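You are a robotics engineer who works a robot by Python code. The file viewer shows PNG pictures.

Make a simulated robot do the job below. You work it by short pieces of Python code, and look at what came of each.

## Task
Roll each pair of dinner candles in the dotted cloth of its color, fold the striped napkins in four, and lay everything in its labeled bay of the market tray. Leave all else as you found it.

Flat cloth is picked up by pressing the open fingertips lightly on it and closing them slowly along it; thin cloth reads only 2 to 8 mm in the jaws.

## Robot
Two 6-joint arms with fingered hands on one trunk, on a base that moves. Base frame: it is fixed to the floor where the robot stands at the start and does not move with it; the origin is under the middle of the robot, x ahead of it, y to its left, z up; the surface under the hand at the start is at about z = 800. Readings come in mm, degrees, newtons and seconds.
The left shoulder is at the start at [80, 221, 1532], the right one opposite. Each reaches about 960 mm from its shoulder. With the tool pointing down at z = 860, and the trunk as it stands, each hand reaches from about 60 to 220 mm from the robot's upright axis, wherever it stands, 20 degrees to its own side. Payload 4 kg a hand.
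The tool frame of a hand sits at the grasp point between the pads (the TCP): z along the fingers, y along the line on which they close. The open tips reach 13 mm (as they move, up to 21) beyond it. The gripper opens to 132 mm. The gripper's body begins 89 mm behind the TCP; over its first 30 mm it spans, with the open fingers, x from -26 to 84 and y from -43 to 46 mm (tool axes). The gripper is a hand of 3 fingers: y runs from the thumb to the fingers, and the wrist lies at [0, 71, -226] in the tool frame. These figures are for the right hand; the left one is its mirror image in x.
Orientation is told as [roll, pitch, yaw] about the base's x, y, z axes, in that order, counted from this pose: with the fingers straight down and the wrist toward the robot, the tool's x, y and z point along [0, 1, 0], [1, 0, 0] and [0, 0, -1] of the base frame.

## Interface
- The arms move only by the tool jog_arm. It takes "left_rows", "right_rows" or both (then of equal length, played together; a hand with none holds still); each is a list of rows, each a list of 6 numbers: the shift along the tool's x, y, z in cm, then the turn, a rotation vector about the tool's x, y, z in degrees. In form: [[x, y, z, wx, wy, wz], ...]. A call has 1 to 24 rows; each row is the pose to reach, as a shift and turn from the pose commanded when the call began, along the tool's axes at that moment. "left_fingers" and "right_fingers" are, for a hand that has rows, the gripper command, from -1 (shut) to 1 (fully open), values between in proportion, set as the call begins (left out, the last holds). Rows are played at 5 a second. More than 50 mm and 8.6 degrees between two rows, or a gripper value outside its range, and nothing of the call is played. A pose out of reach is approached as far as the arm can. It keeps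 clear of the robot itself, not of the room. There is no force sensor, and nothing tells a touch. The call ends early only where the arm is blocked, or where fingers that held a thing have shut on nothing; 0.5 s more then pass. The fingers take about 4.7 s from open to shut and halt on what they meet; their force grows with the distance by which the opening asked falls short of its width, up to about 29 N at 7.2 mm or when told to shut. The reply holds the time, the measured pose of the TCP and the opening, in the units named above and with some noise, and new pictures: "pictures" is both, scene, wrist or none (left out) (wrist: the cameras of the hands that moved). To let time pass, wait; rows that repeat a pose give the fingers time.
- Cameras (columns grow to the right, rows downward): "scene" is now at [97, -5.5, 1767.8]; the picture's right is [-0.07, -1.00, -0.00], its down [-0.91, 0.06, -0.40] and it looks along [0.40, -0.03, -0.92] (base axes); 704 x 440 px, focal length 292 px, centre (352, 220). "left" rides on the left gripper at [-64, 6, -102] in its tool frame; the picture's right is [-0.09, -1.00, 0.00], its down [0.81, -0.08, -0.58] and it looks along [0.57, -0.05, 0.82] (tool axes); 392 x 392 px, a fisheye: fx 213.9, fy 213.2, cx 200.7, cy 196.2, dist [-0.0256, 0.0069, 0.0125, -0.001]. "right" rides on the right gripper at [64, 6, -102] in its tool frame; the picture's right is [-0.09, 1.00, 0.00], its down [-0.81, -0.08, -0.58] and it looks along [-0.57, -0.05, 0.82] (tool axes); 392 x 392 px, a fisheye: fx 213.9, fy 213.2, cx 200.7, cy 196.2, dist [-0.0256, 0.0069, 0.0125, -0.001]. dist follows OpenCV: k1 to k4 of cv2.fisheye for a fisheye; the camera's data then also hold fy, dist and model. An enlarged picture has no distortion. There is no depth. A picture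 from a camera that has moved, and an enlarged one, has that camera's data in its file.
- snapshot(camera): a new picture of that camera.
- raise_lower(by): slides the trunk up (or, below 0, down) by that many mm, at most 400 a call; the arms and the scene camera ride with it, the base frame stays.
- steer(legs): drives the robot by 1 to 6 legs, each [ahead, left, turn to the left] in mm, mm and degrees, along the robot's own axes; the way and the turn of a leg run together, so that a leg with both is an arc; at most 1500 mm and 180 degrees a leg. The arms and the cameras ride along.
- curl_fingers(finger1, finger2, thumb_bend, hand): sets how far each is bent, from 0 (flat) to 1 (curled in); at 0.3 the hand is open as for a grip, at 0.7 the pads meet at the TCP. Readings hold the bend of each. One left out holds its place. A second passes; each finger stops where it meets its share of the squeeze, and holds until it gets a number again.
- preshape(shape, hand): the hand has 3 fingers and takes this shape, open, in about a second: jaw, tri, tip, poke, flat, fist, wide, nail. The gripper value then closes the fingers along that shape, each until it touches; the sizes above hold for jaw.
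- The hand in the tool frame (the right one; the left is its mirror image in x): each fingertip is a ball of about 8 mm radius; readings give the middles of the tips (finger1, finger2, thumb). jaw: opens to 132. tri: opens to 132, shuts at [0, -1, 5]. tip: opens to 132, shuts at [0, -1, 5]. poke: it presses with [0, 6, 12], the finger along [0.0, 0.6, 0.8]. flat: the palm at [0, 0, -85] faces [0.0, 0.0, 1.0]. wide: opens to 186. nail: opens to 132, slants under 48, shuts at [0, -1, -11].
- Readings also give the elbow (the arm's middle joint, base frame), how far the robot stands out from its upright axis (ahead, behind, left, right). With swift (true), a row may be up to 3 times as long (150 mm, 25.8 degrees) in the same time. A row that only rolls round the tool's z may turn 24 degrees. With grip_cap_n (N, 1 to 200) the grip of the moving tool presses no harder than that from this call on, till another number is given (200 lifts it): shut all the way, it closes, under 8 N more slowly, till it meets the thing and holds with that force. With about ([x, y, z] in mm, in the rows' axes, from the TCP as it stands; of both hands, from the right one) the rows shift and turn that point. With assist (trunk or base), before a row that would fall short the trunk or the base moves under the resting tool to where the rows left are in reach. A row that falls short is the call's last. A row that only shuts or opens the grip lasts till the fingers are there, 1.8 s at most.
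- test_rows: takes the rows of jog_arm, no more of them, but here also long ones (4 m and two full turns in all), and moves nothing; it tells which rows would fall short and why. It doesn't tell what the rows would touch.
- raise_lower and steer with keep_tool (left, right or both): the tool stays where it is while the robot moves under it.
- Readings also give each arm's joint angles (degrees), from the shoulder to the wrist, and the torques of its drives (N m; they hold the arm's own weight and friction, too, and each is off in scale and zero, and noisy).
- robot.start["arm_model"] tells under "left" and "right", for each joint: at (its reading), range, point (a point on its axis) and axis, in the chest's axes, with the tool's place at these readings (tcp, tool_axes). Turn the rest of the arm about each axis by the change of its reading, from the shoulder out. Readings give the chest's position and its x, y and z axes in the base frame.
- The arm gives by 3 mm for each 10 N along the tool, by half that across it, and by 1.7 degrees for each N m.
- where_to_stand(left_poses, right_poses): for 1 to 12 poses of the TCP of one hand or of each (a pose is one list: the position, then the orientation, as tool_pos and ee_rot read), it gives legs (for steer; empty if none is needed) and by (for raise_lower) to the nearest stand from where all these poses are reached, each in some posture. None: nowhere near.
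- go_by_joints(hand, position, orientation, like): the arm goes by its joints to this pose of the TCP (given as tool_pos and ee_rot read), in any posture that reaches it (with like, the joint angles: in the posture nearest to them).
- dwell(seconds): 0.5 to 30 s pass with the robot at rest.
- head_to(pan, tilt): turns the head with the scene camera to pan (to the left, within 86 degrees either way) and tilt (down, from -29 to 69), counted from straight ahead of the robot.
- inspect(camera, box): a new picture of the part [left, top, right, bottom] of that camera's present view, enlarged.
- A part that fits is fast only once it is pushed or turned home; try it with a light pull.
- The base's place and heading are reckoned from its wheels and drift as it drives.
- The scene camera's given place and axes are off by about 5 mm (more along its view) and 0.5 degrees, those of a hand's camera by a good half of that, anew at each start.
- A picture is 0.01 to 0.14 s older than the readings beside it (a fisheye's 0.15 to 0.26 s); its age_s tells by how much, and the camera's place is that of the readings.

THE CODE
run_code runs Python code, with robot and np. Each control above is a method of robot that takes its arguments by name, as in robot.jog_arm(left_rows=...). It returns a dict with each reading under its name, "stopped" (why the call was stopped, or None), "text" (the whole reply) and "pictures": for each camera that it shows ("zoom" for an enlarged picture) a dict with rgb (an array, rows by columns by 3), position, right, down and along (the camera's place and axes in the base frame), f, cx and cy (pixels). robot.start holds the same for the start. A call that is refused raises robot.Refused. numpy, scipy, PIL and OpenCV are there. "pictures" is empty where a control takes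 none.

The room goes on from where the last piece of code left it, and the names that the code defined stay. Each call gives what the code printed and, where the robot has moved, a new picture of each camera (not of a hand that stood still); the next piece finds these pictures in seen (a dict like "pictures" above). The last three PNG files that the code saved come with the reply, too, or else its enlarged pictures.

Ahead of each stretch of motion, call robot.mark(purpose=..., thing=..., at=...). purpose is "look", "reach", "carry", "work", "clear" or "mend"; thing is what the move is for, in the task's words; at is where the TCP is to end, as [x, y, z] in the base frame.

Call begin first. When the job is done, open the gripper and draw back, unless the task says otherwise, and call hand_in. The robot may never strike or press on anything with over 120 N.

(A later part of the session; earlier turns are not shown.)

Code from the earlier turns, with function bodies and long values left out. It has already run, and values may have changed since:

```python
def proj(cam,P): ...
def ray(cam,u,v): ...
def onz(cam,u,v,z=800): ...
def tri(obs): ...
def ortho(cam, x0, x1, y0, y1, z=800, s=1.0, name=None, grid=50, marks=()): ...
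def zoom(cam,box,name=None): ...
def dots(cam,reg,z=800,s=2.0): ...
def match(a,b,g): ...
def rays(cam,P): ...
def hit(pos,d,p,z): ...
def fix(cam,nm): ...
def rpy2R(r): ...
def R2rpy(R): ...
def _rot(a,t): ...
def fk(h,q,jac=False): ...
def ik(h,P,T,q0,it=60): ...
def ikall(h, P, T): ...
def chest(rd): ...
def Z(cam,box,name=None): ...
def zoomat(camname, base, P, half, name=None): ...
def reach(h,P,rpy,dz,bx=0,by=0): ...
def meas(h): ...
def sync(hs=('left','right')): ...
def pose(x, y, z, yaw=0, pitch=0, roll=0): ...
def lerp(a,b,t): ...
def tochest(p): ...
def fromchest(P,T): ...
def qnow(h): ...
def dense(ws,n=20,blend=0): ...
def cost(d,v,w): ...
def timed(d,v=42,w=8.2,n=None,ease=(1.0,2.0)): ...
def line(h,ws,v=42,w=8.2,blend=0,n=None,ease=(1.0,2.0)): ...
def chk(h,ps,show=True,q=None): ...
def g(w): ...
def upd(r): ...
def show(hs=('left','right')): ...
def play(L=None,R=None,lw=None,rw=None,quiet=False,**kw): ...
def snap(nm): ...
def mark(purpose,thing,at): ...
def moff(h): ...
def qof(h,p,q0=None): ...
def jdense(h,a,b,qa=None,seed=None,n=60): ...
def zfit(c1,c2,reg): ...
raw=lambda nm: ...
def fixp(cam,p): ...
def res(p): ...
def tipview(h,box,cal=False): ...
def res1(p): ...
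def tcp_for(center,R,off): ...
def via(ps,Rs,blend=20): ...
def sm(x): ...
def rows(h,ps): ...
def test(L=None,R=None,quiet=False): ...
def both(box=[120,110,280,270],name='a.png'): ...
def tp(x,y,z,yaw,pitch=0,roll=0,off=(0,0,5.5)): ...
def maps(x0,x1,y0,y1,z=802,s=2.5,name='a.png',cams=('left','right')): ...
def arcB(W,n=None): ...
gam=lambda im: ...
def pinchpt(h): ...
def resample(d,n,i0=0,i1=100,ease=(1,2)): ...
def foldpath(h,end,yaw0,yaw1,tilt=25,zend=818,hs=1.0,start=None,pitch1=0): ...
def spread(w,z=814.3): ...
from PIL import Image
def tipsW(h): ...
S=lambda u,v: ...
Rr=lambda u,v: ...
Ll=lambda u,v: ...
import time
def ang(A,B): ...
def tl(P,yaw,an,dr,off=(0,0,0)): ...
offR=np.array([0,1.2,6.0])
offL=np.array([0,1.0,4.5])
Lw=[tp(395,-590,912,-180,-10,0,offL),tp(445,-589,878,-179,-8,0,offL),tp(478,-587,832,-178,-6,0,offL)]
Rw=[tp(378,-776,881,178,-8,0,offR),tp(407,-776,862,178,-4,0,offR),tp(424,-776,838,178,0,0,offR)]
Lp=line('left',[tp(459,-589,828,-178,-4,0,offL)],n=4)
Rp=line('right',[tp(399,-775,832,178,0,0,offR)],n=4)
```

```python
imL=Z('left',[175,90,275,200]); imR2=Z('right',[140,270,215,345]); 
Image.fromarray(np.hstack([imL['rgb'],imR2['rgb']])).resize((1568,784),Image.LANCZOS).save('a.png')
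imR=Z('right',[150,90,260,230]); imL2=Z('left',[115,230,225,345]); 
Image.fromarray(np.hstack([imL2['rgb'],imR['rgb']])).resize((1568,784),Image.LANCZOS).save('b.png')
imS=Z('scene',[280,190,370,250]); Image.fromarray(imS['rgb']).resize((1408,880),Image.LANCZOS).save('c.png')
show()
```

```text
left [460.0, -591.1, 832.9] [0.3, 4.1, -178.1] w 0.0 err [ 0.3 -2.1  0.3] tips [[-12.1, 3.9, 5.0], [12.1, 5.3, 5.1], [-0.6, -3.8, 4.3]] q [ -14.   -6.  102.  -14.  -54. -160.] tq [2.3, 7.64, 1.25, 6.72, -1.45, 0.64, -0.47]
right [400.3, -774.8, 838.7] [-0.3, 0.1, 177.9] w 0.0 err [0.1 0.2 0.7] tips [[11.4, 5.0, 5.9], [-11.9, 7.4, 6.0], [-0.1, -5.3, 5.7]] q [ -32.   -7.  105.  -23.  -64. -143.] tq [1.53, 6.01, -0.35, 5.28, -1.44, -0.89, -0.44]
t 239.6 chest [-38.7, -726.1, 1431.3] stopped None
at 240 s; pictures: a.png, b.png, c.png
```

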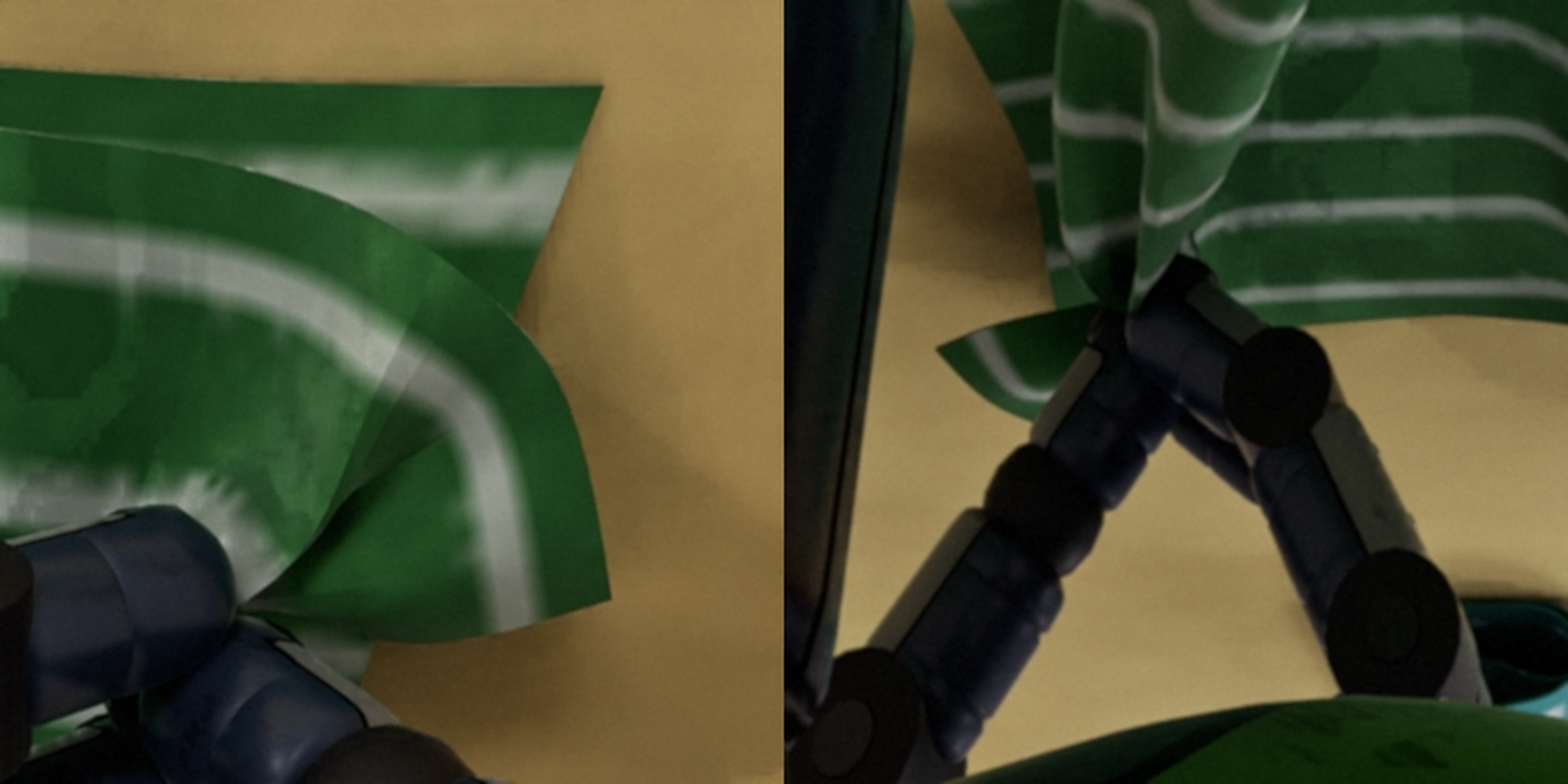

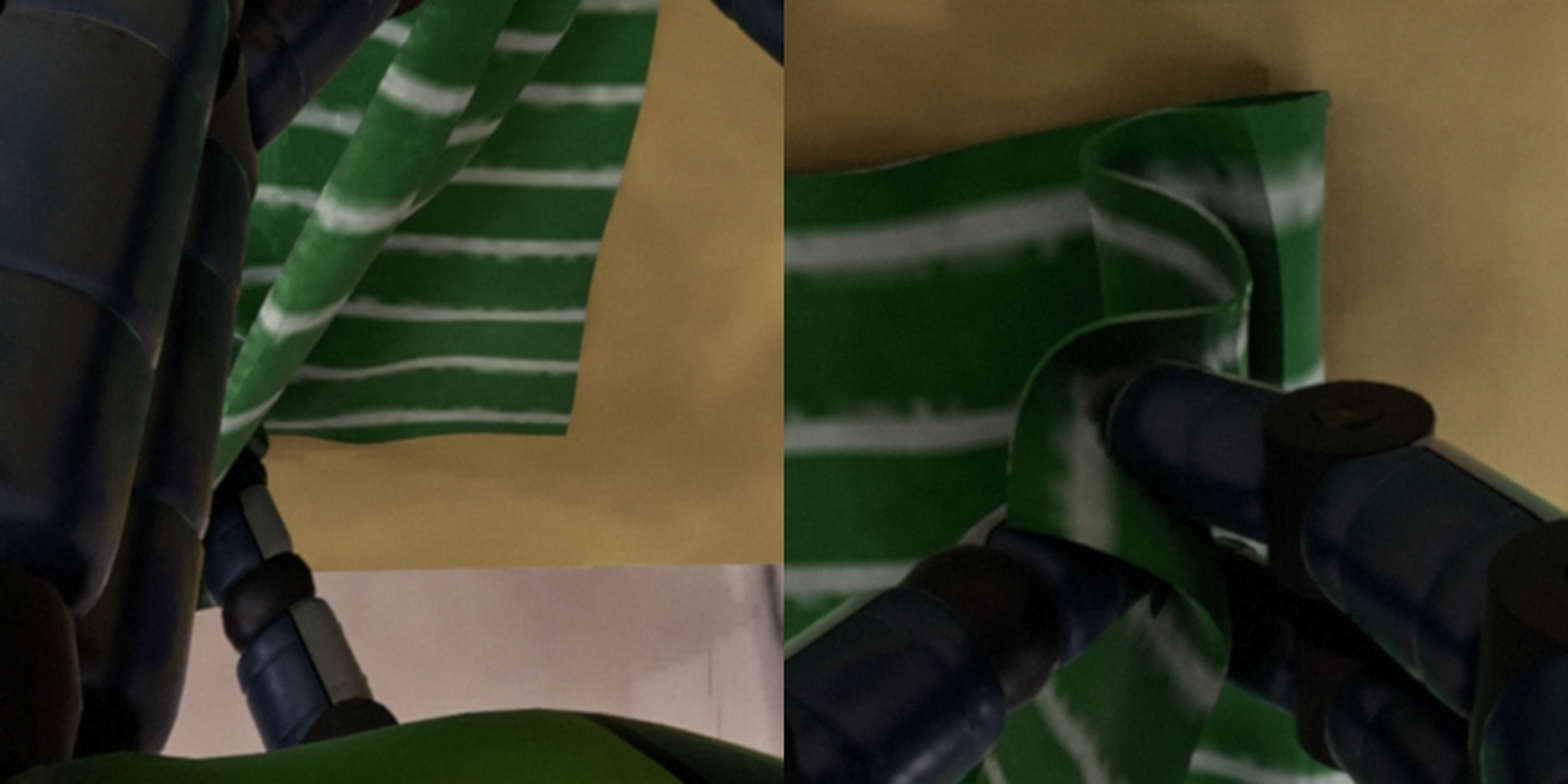

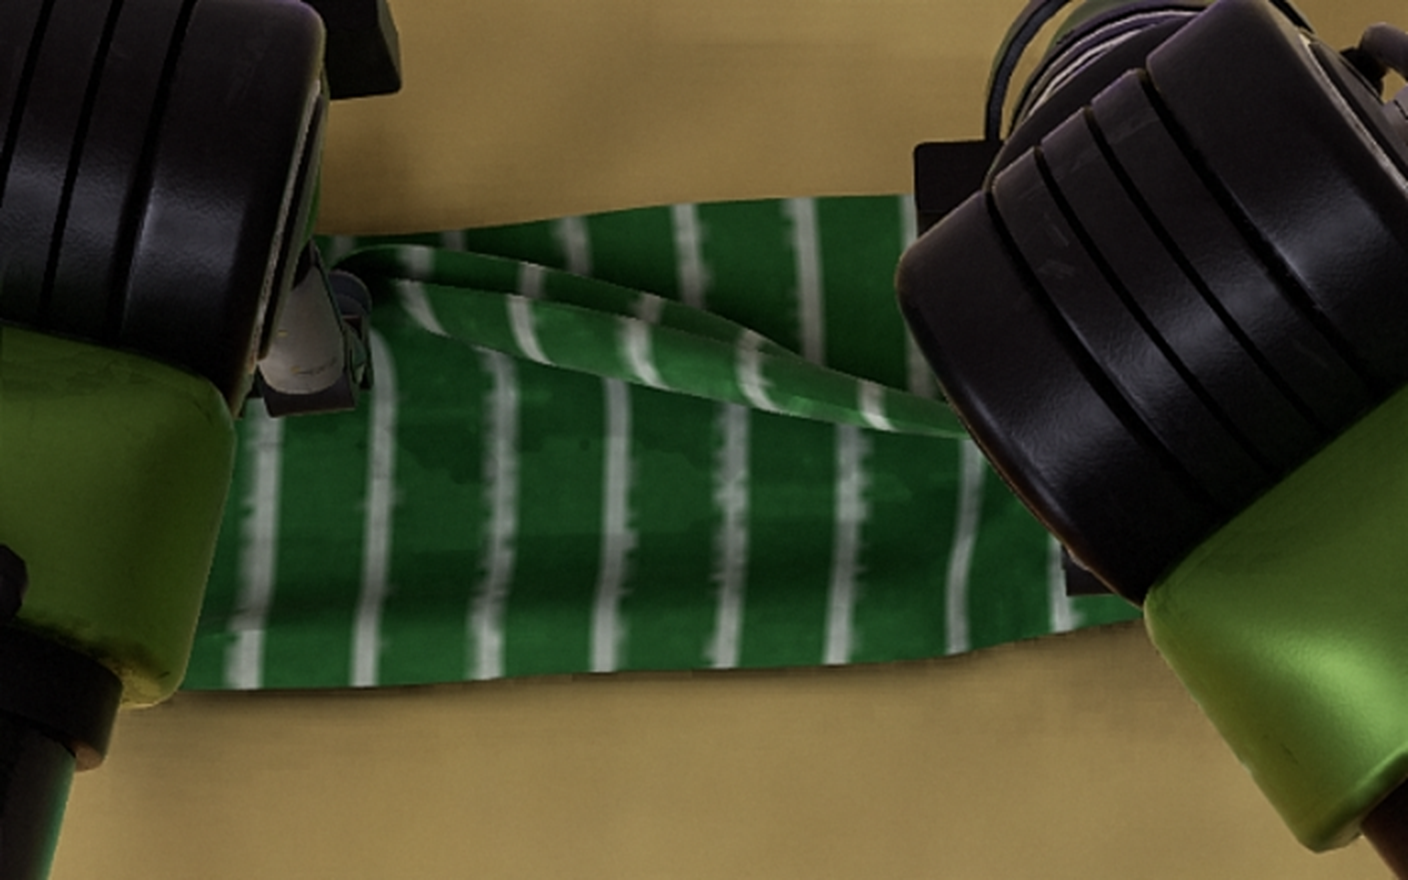

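```python
for dz in (0,60,120):
  for p in (0,10):
    print('dz',dz,'p',p)
    chk('left',[tp(300,-590,1060-dz,-180,p,0,offL)]); chk('right',[tp(300,-778,1020-dz,178,p,0,offR)])
chk('left',[tp(540,-590,811-120,-178,0,0,offL)]); chk('right',[tp(520,-778,811-120,178,0,0,offR)])
```

```text
dz 0 p 0
left 1 rows; ik err 39.1 qmin [ -24.  -13.  147.  -16. -102. -164.] qmax [ -24.  -13.  147.  -16. -102. -164.] zmin 1064
right 1 rows; ik err 0.0 qmin [ -42.   -9.  141.  -27.  -99. -148.] qmax [ -42.   -9.  141.  -27.  -99. -148.] zmin 1026
dz 0 p 10
left 1 rows; ik err 0.7 qmin [ -20.   -5.  147.  -11. -113. -167.] qmax [ -20.   -5.  147.  -11. -113. -167.] zmin 1064
right 1 rows; ik err 0.2 qmin [ -37.   -3.  137.  -19. -108. -152.] qmax [ -37.   -3.  137.  -19. -108. -152.] zmin 1026
dz 60 p 0
left 1 rows; ik err 0.0 qmin [ -24.  -20.  145.  -15.  -88. -160.] qmax [ -24.  -20.  145.  -15.  -88. -160.] zmin 1004
right 1 rows; ik err 0.0 qmin [ -42.  -15.  134.  -26.  -88. -143.] qmax [ -42.  -15.  134.  -26.  -88. -143.] zmin 966
dz 60 p 10
left 1 rows; ik err 0.2 qmin [ -20.  -13.  141.  -10. -100. -164.] qmax [ -20.  -13.  141.  -10. -100. -164.] zmin 1004
right 1 rows; ik err 0.0 qmin [ -37.   -9.  130.  -18.  -97. -148.] qmax [ -37.   -9.  130.  -18.  -97. -148.] zmin 966
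dz 120 p 0
left 1 rows; ik err 0.0 qmin [ -24.  -25.  138.  -16.  -76. -157.] qmax [ -24.  -25.  138.  -16.  -76. -157.] zmin 944
right 1 rows; ik err 0.0 qmin [ -42.  -18.  126.  -27.  -78. -138.] qmax [ -42.  -18.  126.  -27.  -78. -138.] zmin 906
dz 120 p 10
left 1 rows; ik err 0.0 qmin [ -20.  -18.  134.  -10.  -88. -162.] qmax [ -20.  -18.  134.  -10.  -88. -162.] zmin 944
right 1 rows; ik err 0.0 qmin [ -37.  -12.  123.  -18.  -87. -145.] qmax [ -37.  -12.  123.  -18.  -87. -145.] zmin 906
left 1 rows; ik err 0.0 qmin [ -11.   14.   55.  -17.  -32. -155.] qmax [ -11.   14.   55.  -17.  -32. -155.] zmin 696
right 1 rows; ik err 0.0 qmin [ -23.   16.   53.  -28.  -35. -137.] qmax [ -23.   16.   53.  -28.  -35. -137.] zmin 697
at 240 s; pictures: none, as the robot has not moved
```

```python
mark('mend','green napkin',[530,-590,816])
r=robot.raise_lower(by=60); upd(r); sync(); show()
Lw=[tp(400,-590,1000,-180,0,0,offL),tp(298,-590,1063,-180,0,0,offL)]
Rw=[tp(372,-776,970,178,0,0,offR),tp(298,-776,1022,178,0,0,offR)]
Lp=line('left',Lw,n=11,blend=40); Rp=line('right',Rw,n=11,blend=40)
print([round(np.linalg.norm((a[0]+a[1]@offL)-(b[0]+b[1]@offR))) for a,b in zip(Lp,Rp)])
e1,_=chk('left',Lp); e2,_=chk('right',Rp)
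assert max(e1,e2)<2
play(L=Lp,R=Rp)
time.sleep(1.0)
a=snap('left'); b=snap('right')
Image.fromarray(np.hstack([a['rgb'],b['rgb']])).resize((1568,784),Image.LANCZOS).save('b.png')
```

```text
left [459.8, -591.4, 892.0] [0.3, 4.0, -178.1] w 0.0 err [0. 0. 0.] tips [[-12.1, 3.9, 5.0], [12.1, 5.3, 5.1], [-0.6, -3.8, 4.3]] q [ -14.   -6.  102.  -14.  -54. -159.] tq [1.31, 7.03, 1.6, 7.08, -1.35, 0.71, -0.48]
right [400.5, -775.0, 898.1] [-0.3, 0.0, 177.9] w 0.0 err [0. 0. 0.] tips [[11.4, 5.0, 5.9], [-11.9, 7.4, 6.0], [-0.1, -5.3, 5.7]] q [ -31.   -6.  104.  -23.  -64. -143.] tq [1.9, 6.4, -0.26, 5.28, -1.27, -0.83, -0.5]
t 240.9 chest [-38.6, -726.1, 1491.6] stopped None
[192, 191, 191, 190, 190, 190, 190, 190, 190, 190, 190]
left 11 rows; ik err 0.1 qmin [ -24.  -20.  105.  -15.  -88. -164.] qmax [ -14.   -7.  146.  -11.  -57. -160.] zmin 903
right 11 rows; ik err 0.2 qmin [ -43.  -15.  106.  -26.  -89. -146.] qmax [ -32.   -7.  134.  -22.  -66. -143.] zmin 906
left [298.8, -590.1, 1068.2] [-0.3, -0.1, 179.9] w 0.0 err [-0.2 -0.1  0.7] tips [[-12.1, 3.9, 5.0], [12.0, 4.6, 5.2], [-0.6, -3.8, 4.3]] q [ -24.  -21.  146.  -16.  -88. -160.] tq [1.01, 2.3, 1.78, 6.26, -0.25, 0.45, -0.13]
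right [298.1, -776.9, 1028.6] [0.1, 0.1, 177.8] w 0.0 err [-1.1 -0.9  0.6] tips [[11.4, 5.0, 5.9], [-11.9, 7.4, 6.0], [-0.1, -5.3, 5.7]] q [ -43.  -15.  134.  -27.  -89. -142.] tq [0.66, 5.18, -0.21, 5.19, -0.48, 0.2, -0.06]
t 243.6 chest [-39.5, -726.2, 1491.4] stopped None
at 244 s; pictures: scene, right, left, b.png
```

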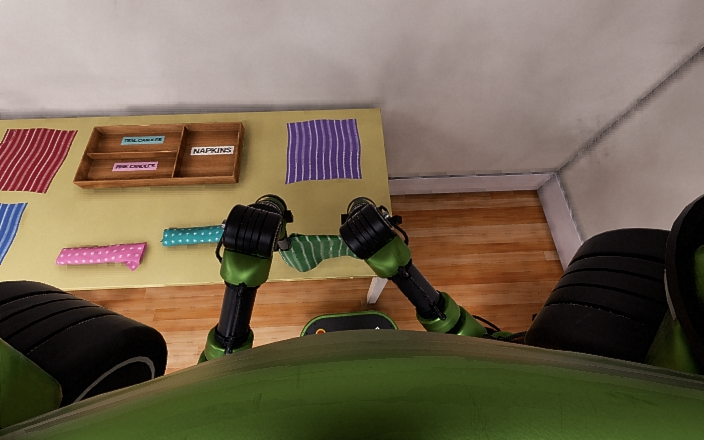

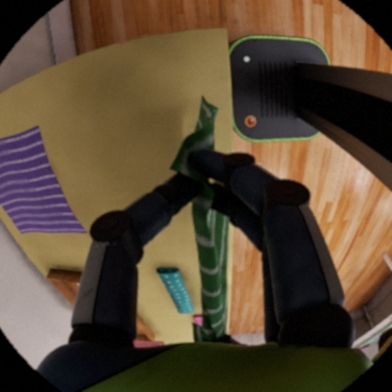

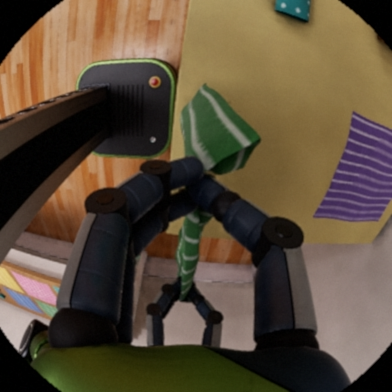

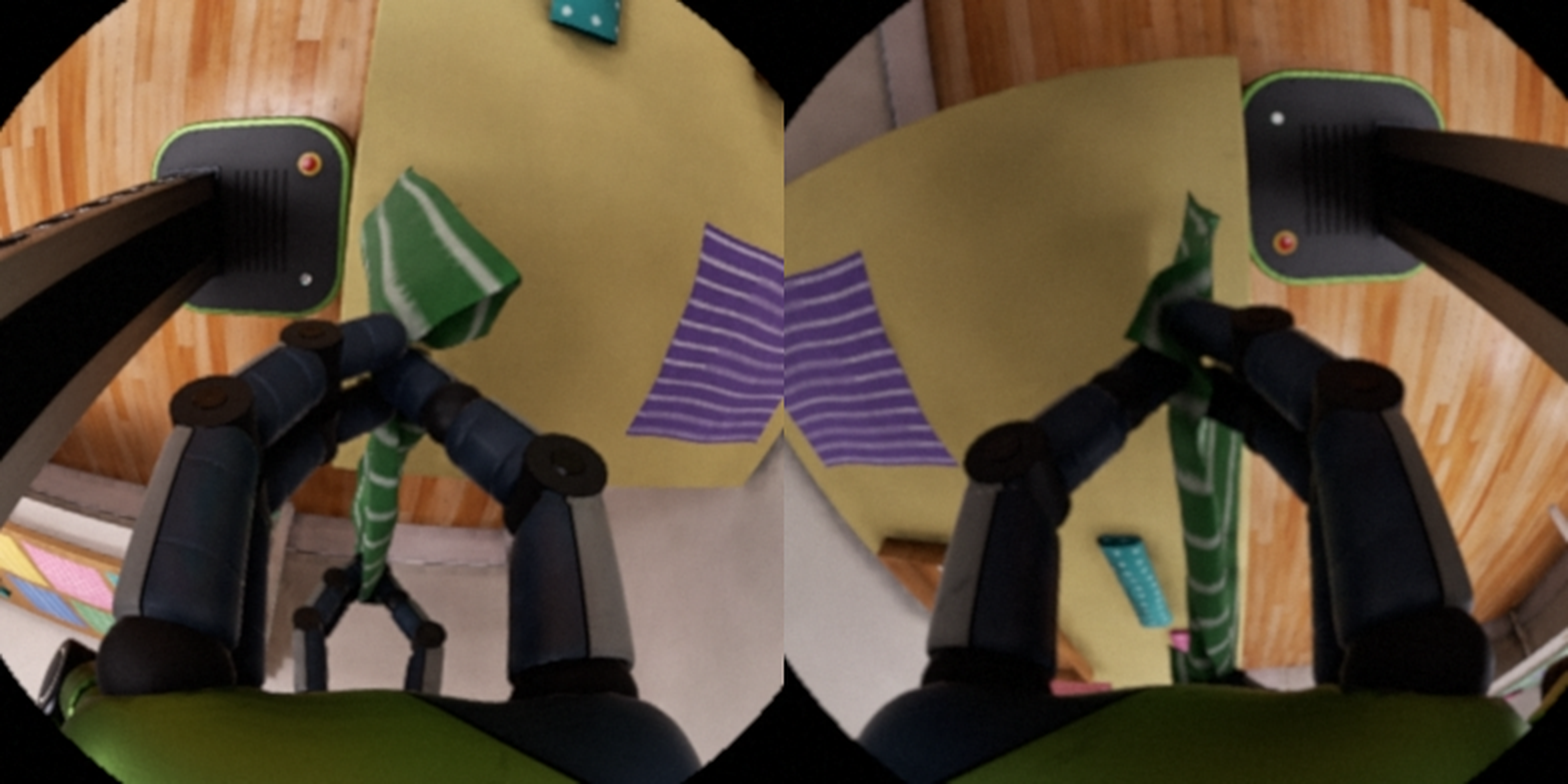

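```python
Lw=[tp(350,-590,1025,-180,0,0,offL),tp(455,-590,895,-179,0,0,offL),tp(530,-590,822,-178,0,0,offL)]
Rw=[tp(345,-776,985,178,0,0,offR),tp(435,-776,875,178,0,0,offR),tp(494,-776,824,178,0,0,offR)]
Lp=line('left',Lw,n=15,blend=40); Rp=line('right',Rw,n=15,blend=40)
print([round(np.linalg.norm((a[0]+a[1]@offL)-(b[0]+b[1]@offR))) for a,b in zip(Lp,Rp)])
e1,_=chk('left',Lp); e2,_=chk('right',Rp)
assert max(e1,e2)<2
play(L=Lp,R=Rp)
maps(260,640,-860,-500,z=803,s=2.0,name='a.png')
both([70,60,330,320],'b.png')
imS=Z('scene',[260,160,400,290],'c.png')
```

```text
[190, 190, 190, 189, 189, 188, 188, 188, 188, 188, 188, 189, 189, 189, 189]
left 15 rows; ik err 0.3 qmin [ -23.  -19.   76.  -15.  -87. -163.] qmax [ -11.    8.  144.  -11.  -46. -161.] zmin 826
right 15 rows; ik err 0.3 qmin [ -41.  -14.   77.  -26.  -87. -146.] qmax [ -25.    8.  133.  -21.  -50. -143.] zmin 830
left [530.7, -588.5, 827.9] [0.0, 0.2, -178.1] w 0.0 err [-0.3  1.5  1.4] tips [[-12.1, 3.9, 5.0], [12.0, 4.6, 5.2], [-0.6, -3.8, 4.3]] q [ -11.    8.   77.  -12.  -46. -161.] tq [1.63, 12.08, 0.66, 6.33, -0.62, 0.65, -0.25]
right [494.5, -777.2, 830.7] [0.2, 0.0, 177.8] w 0.0 err [-0.7 -1.2  0.7] tips [[11.4, 5.0, 5.9], [-11.9, 7.4, 6.0], [-0.1, -5.3, 5.7]] q [ -25.    7.   78.  -22.  -50. -145.] tq [1.33, 11.29, -0.08, 5.08, -1.1, -0.03, -0.17]
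t 247.6 chest [-37.4, -726.1, 1491.4] stopped None
at 248 s; pictures: scene, right, left, a.png, b.png, c.png
```

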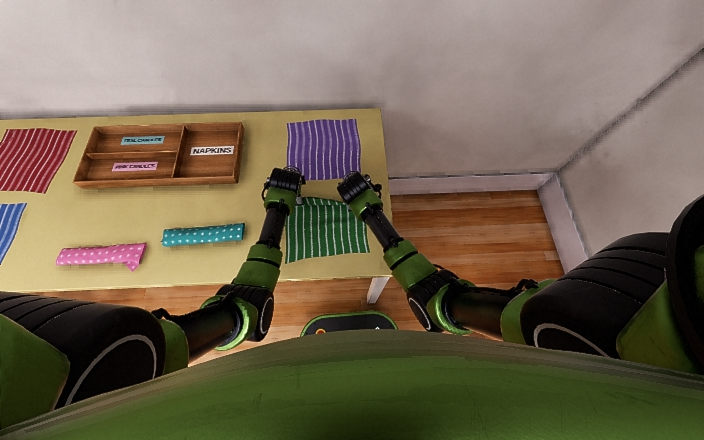

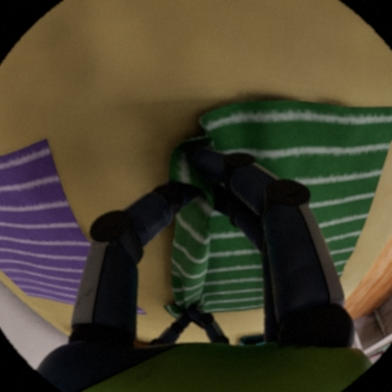

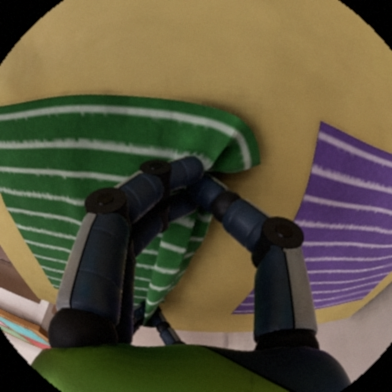

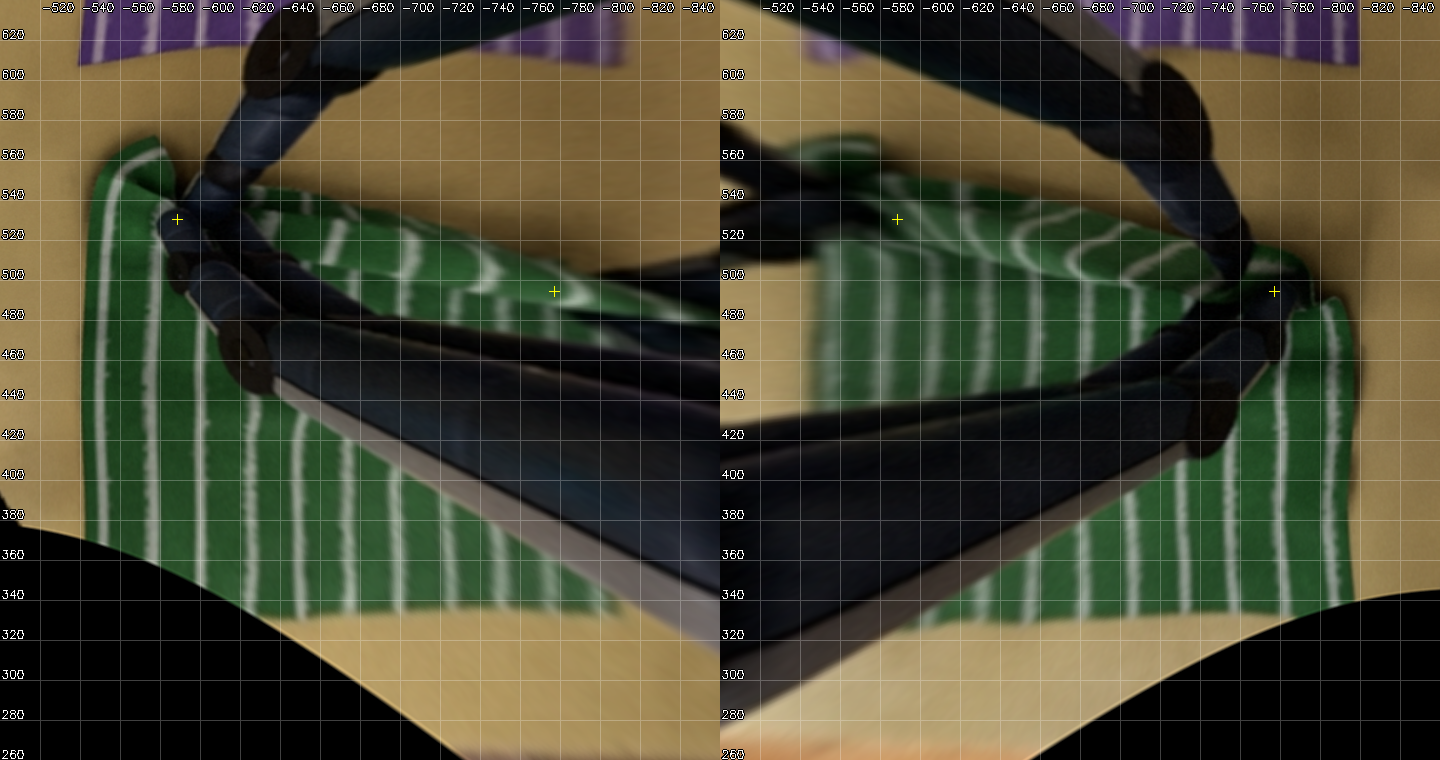

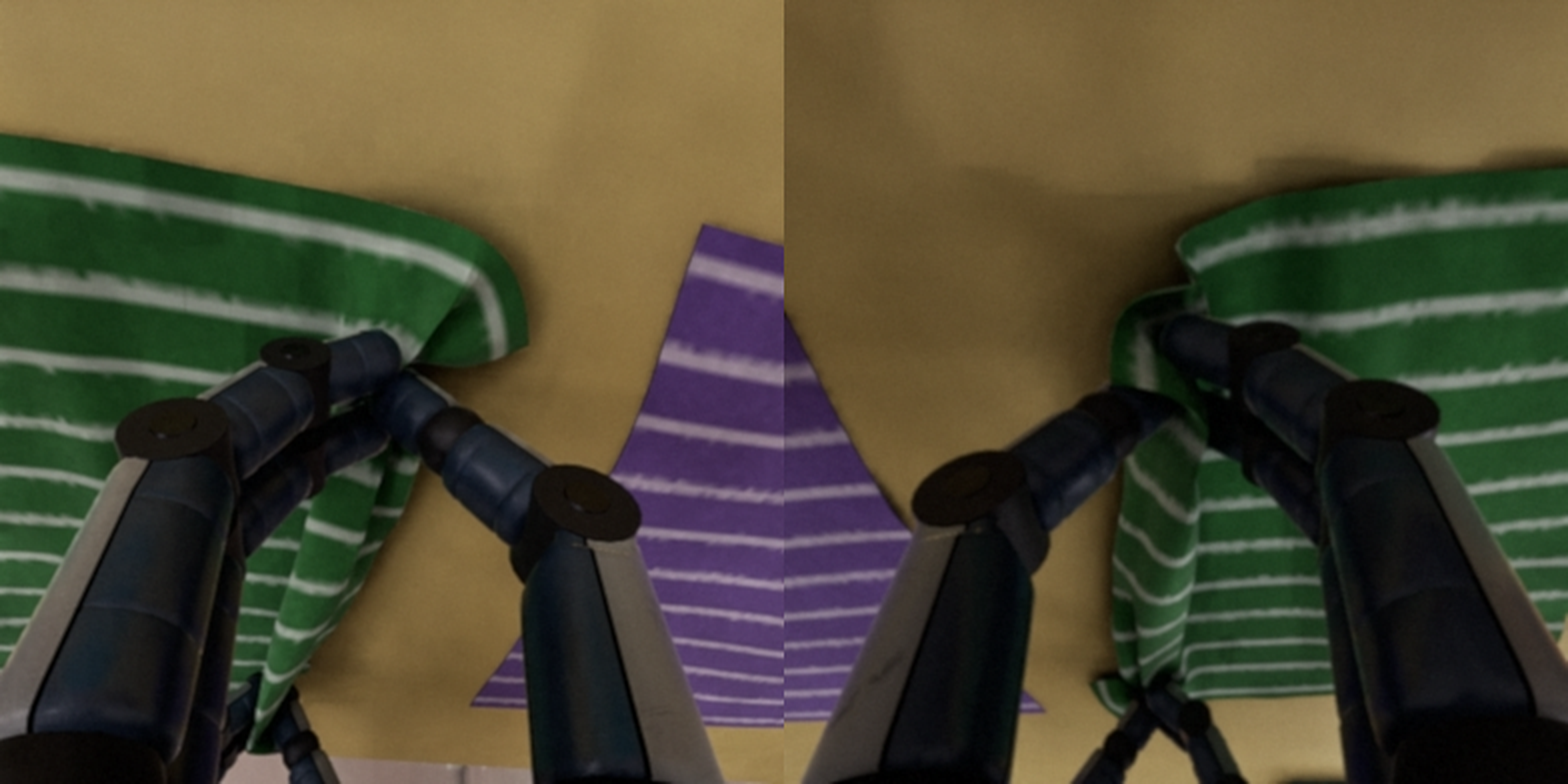

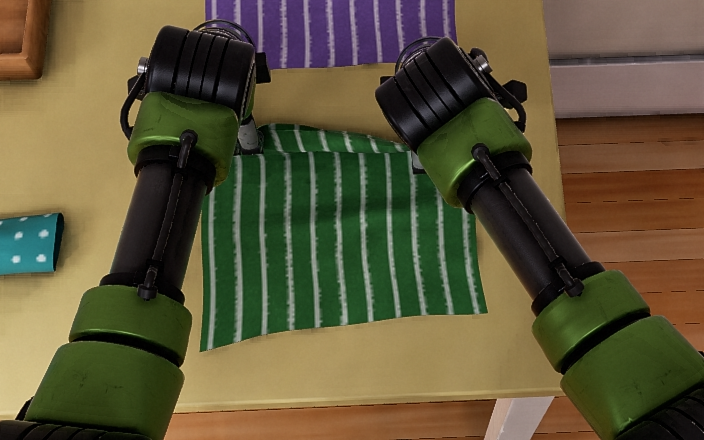

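```python
aL=pose(530,-590,813.5,-178); aR=pose(495,-776,813.5,178)
play(L=line('left',[aL],n=3),R=line('right',[aR],n=3),quiet=True)
n=15
Lp=[pose(530+8*min(1,(k+1)/8),-590,813.5,-178) for k in range(n)]
Rp=[pose(495+28*(k+1)/n,-776,813.5,178) for k in range(n)]
play(L=Lp,R=Rp,lw=45,rw=84)
maps(260,640,-860,-500,z=803,s=2.0,name='a.png')
both([70,60,330,320],'b.png')
imS=Z('scene',[260,160,400,290],'c.png')
```

```text
left [537.6, -588.2, 815.6] [0.0, 0.1, -178.1] w 44.3 err [-0.4  1.8  2.1] tips [[-12.5, 30.2, 5.4], [11.8, 29.9, 6.0], [0.4, -32.1, 3.9]] q [ -11.    9.   72.  -12.  -43. -161.] tq [0.88, 12.45, 0.82, 6.37, -0.08, 0.51, -0.05]
right [521.9, -777.4, 815.0] [0.2, -0.3, 177.9] w 82.8 err [-1.1 -1.4  1.5] tips [[12.2, 49.7, 4.9], [-12.3, 49.2, 4.8], [-0.4, -51.2, 4.3]] q [ -23.   12.   69.  -22.  -46. -145.] tq [1.07, 12.78, -0.19, 4.65, -0.57, 0.79, 0.14]
t 252.2 chest [-38.4, -726.0, 1491.5] stopped None
at 252 s; pictures: scene, right, left, a.png, b.png, c.png
```

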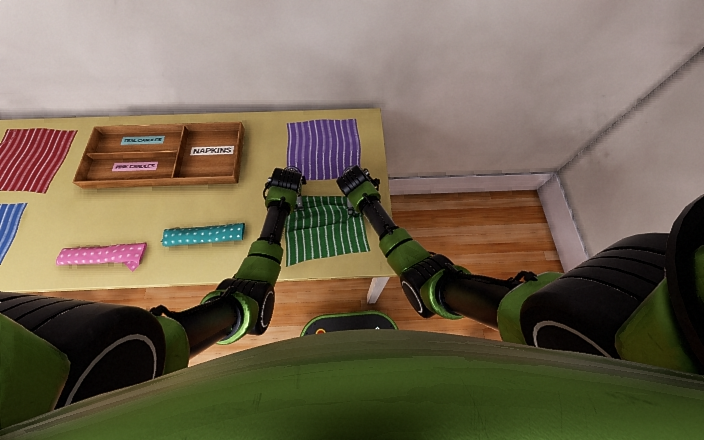

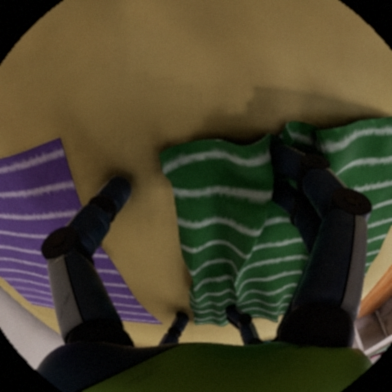

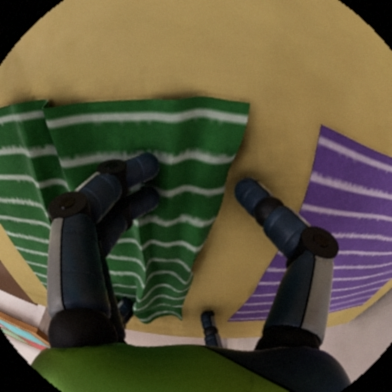

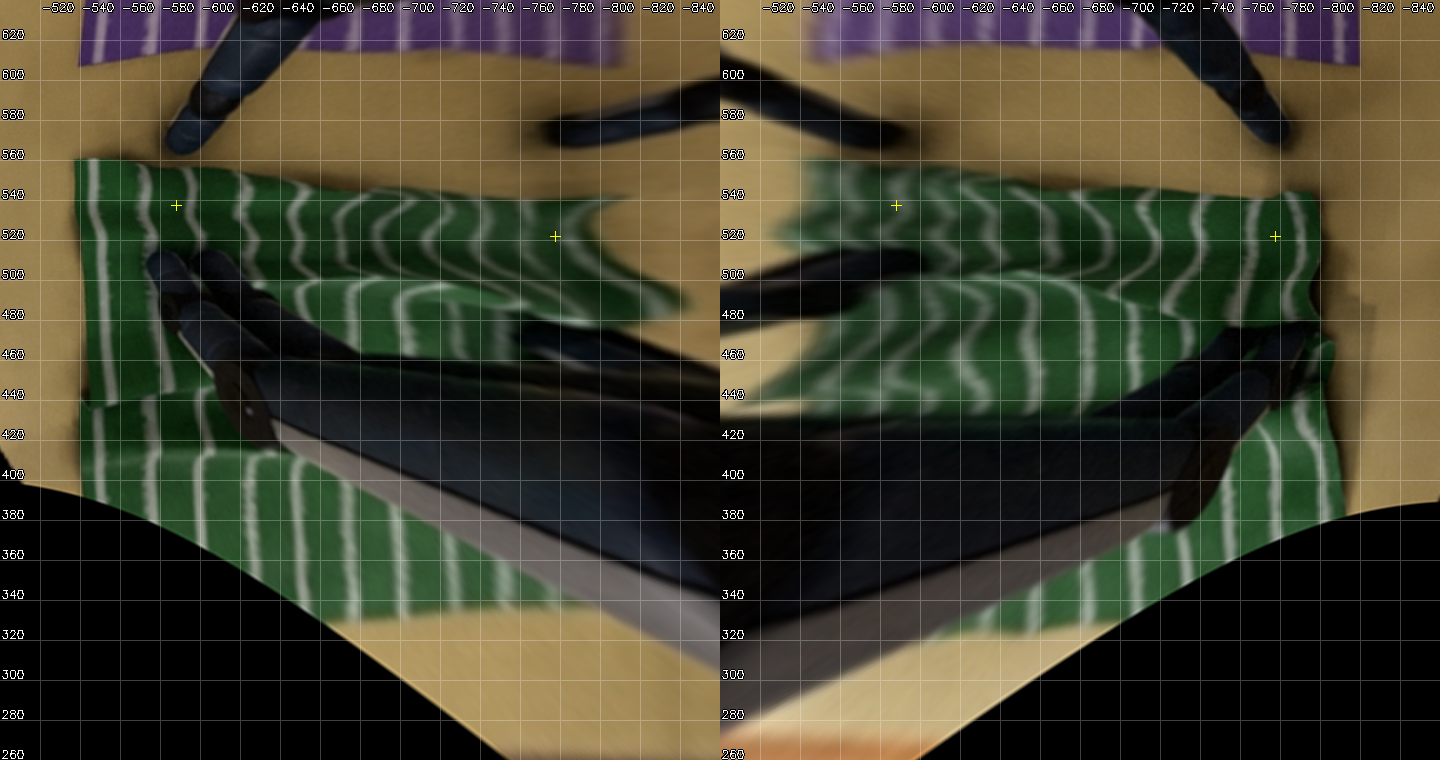

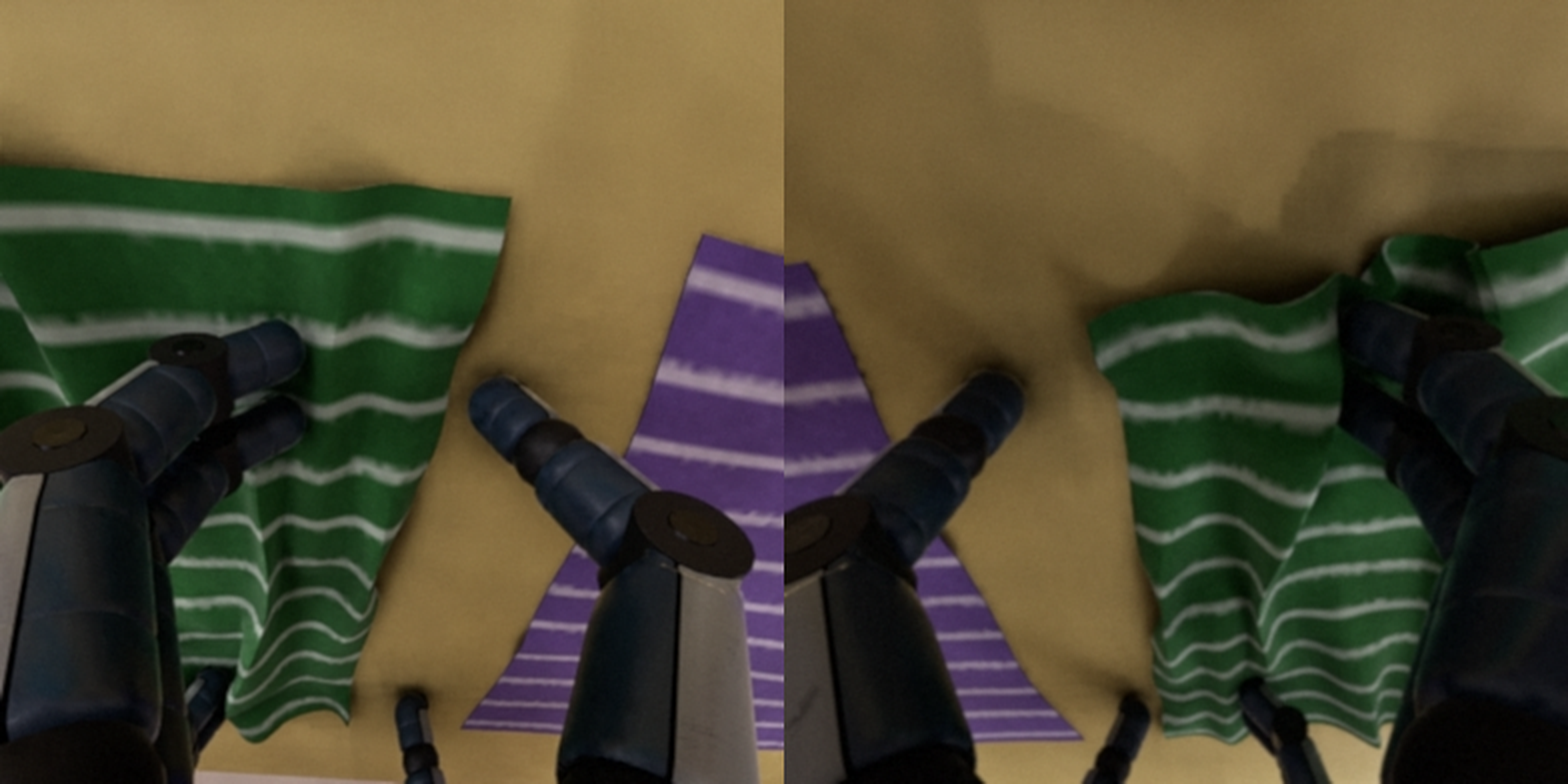

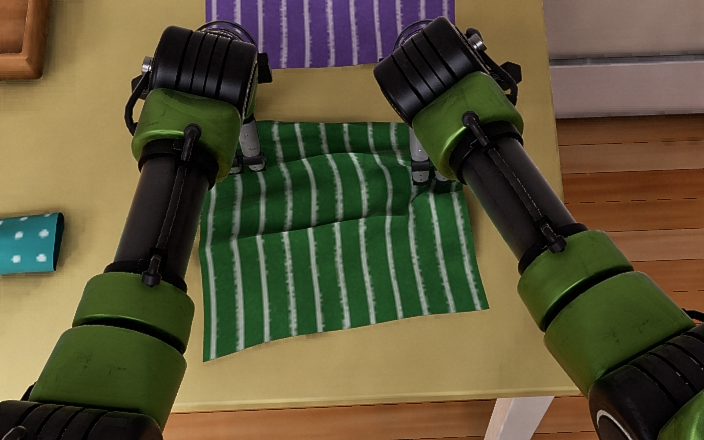

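```python
offT=np.array([0,-33.7,3.8])
Lw=[pose(537,-590,832,-178),tp(547,-584,826,-178,15,0,offT),tp(547,-584,809,-178,15,0,offT)]
Rw=[pose(519,-776,842,178),tp(531,-778,830,178,15,0,offT),tp(531,-778,809,178,15,0,offT)]
Lp=line('left',Lw,n=9,blend=8); Rp=line('right',Rw,n=9,blend=8)
L2=timed(dense([Lw[-1],tp(584,-584,809,-178,15,0,offT)]),n=8); R2=timed(dense([Rw[-1],tp(593,-782,809,178,15,0,offT)]),n=8)
e=[chk('left',Lp+L2)[0],chk('right',Rp+R2)[0]]
test(L=Lp+L2,R=Rp+R2)
```

```text
left 17 rows; ik err 0.1 qmin [ -11.    9.   57.  -12.  -61. -166.] qmax [  -9.   22.   76.   -6.  -45. -161.] zmin 821
right 17 rows; ik err 0.3 qmin [ -23.   11.   44.  -21.  -62. -155.] qmax [ -19.   30.   74.  -11.  -47. -146.] zmin 821
every row is in reach
left fingertips at the last pose, as now bent (base frame): [[522.0, -573.0, 826.0], [522.0, -597.0, 824.0], [582.0, -582.0, 810.0]]
right fingertips at the last pose, as now bent (base frame): [[511.0, -793.0, 829.0], [511.0, -769.0, 829.0], [609.0, -784.0, 805.0]]
at 252 s; pictures: scene
```

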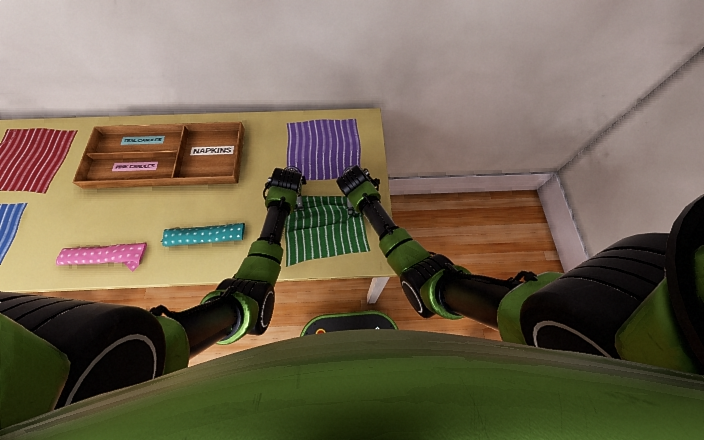

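```python
mark('mend','green napkin',R2[-1][0])
play(L=Lp+L2,R=Rp+R2,lw=50,rw=50)
maps(260,640,-860,-500,z=803,s=2.0,name='a.png',cams=('left','scene','right'))
both([70,60,330,320],'b.png')
imS=Z('scene',[260,160,400,290],'c.png')
```

```text
left [552.7, -583.4, 823.7] [-0.6, -14.6, -177.5] w 50.2 err [0.2 1.8 2.3] tips [[-11.7, 32.0, 5.3], [11.6, 33.2, 6.4], [-0.1, -35.6, 4.1]] q [  -9.   22.   58.   -7.  -55. -166.] tq [0.51, 14.59, 1.48, 5.5, -0.16, 0.51, -0.09]
right [560.7, -781.9, 823.6] [0.6, -14.7, 178.2] w 51.2 err [-0.8 -1.1  2.2] tips [[12.1, 32.9, 4.1], [-12.5, 32.3, 4.7], [0.1, -34.5, 4.4]] q [ -19.   29.   46.  -11.  -52. -155.] tq [1.1, 17.67, -0.22, 4.1, -0.45, 0.63, 0.07]
t 256.4 chest [-38.1, -726.0, 1491.4] stopped None
at 256 s; pictures: scene, right, left, b.png, c.png
```

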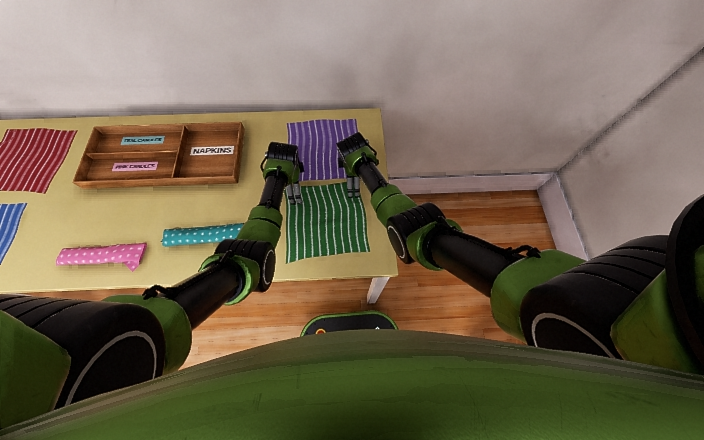

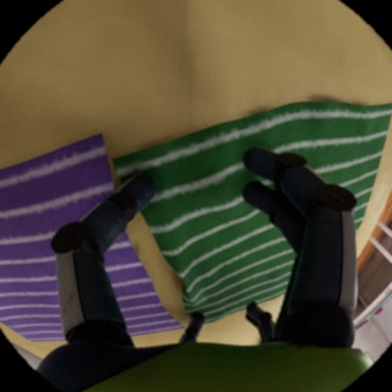

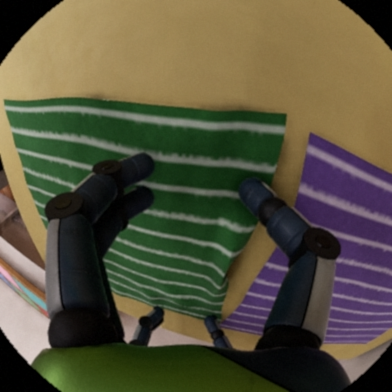

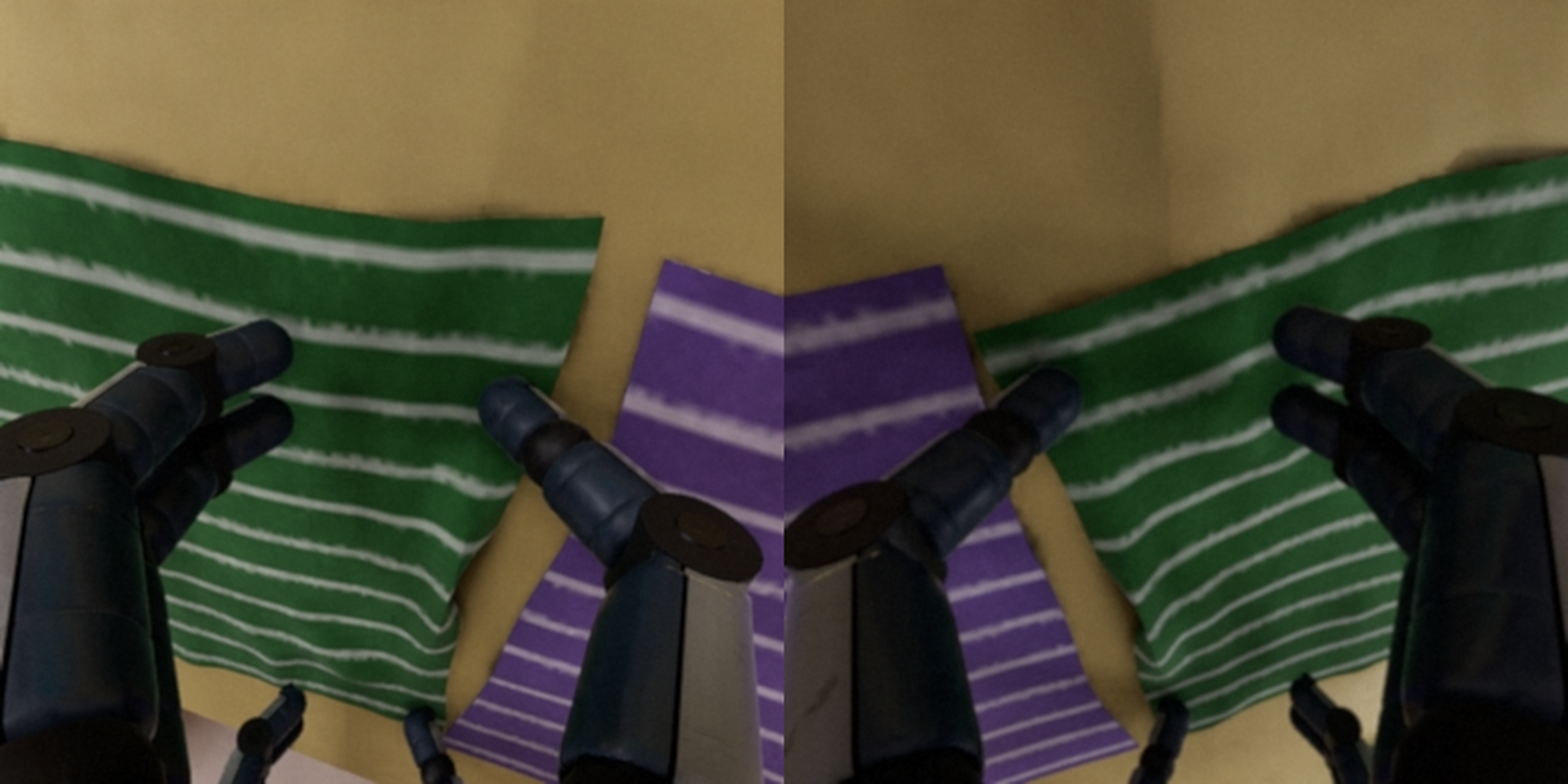

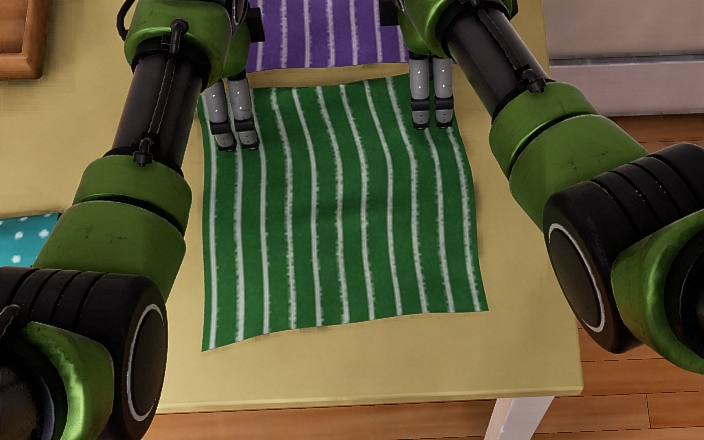

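```python
imS=Z('scene',[260,160,400,290])
ims=[ortho(c,280,640,-850,-510,802,1.7,None,20) for c in (snap('left'),imS,snap('right'))]
Image.fromarray(np.hstack(ims)).save('a.png')
print(onz(imS,202,352,802).round(),onz(imS,488,311,802).round())
```

```text
[ 311. -543.  802.] [ 328. -818.  802.]
at 256 s; pictures: a.png
```

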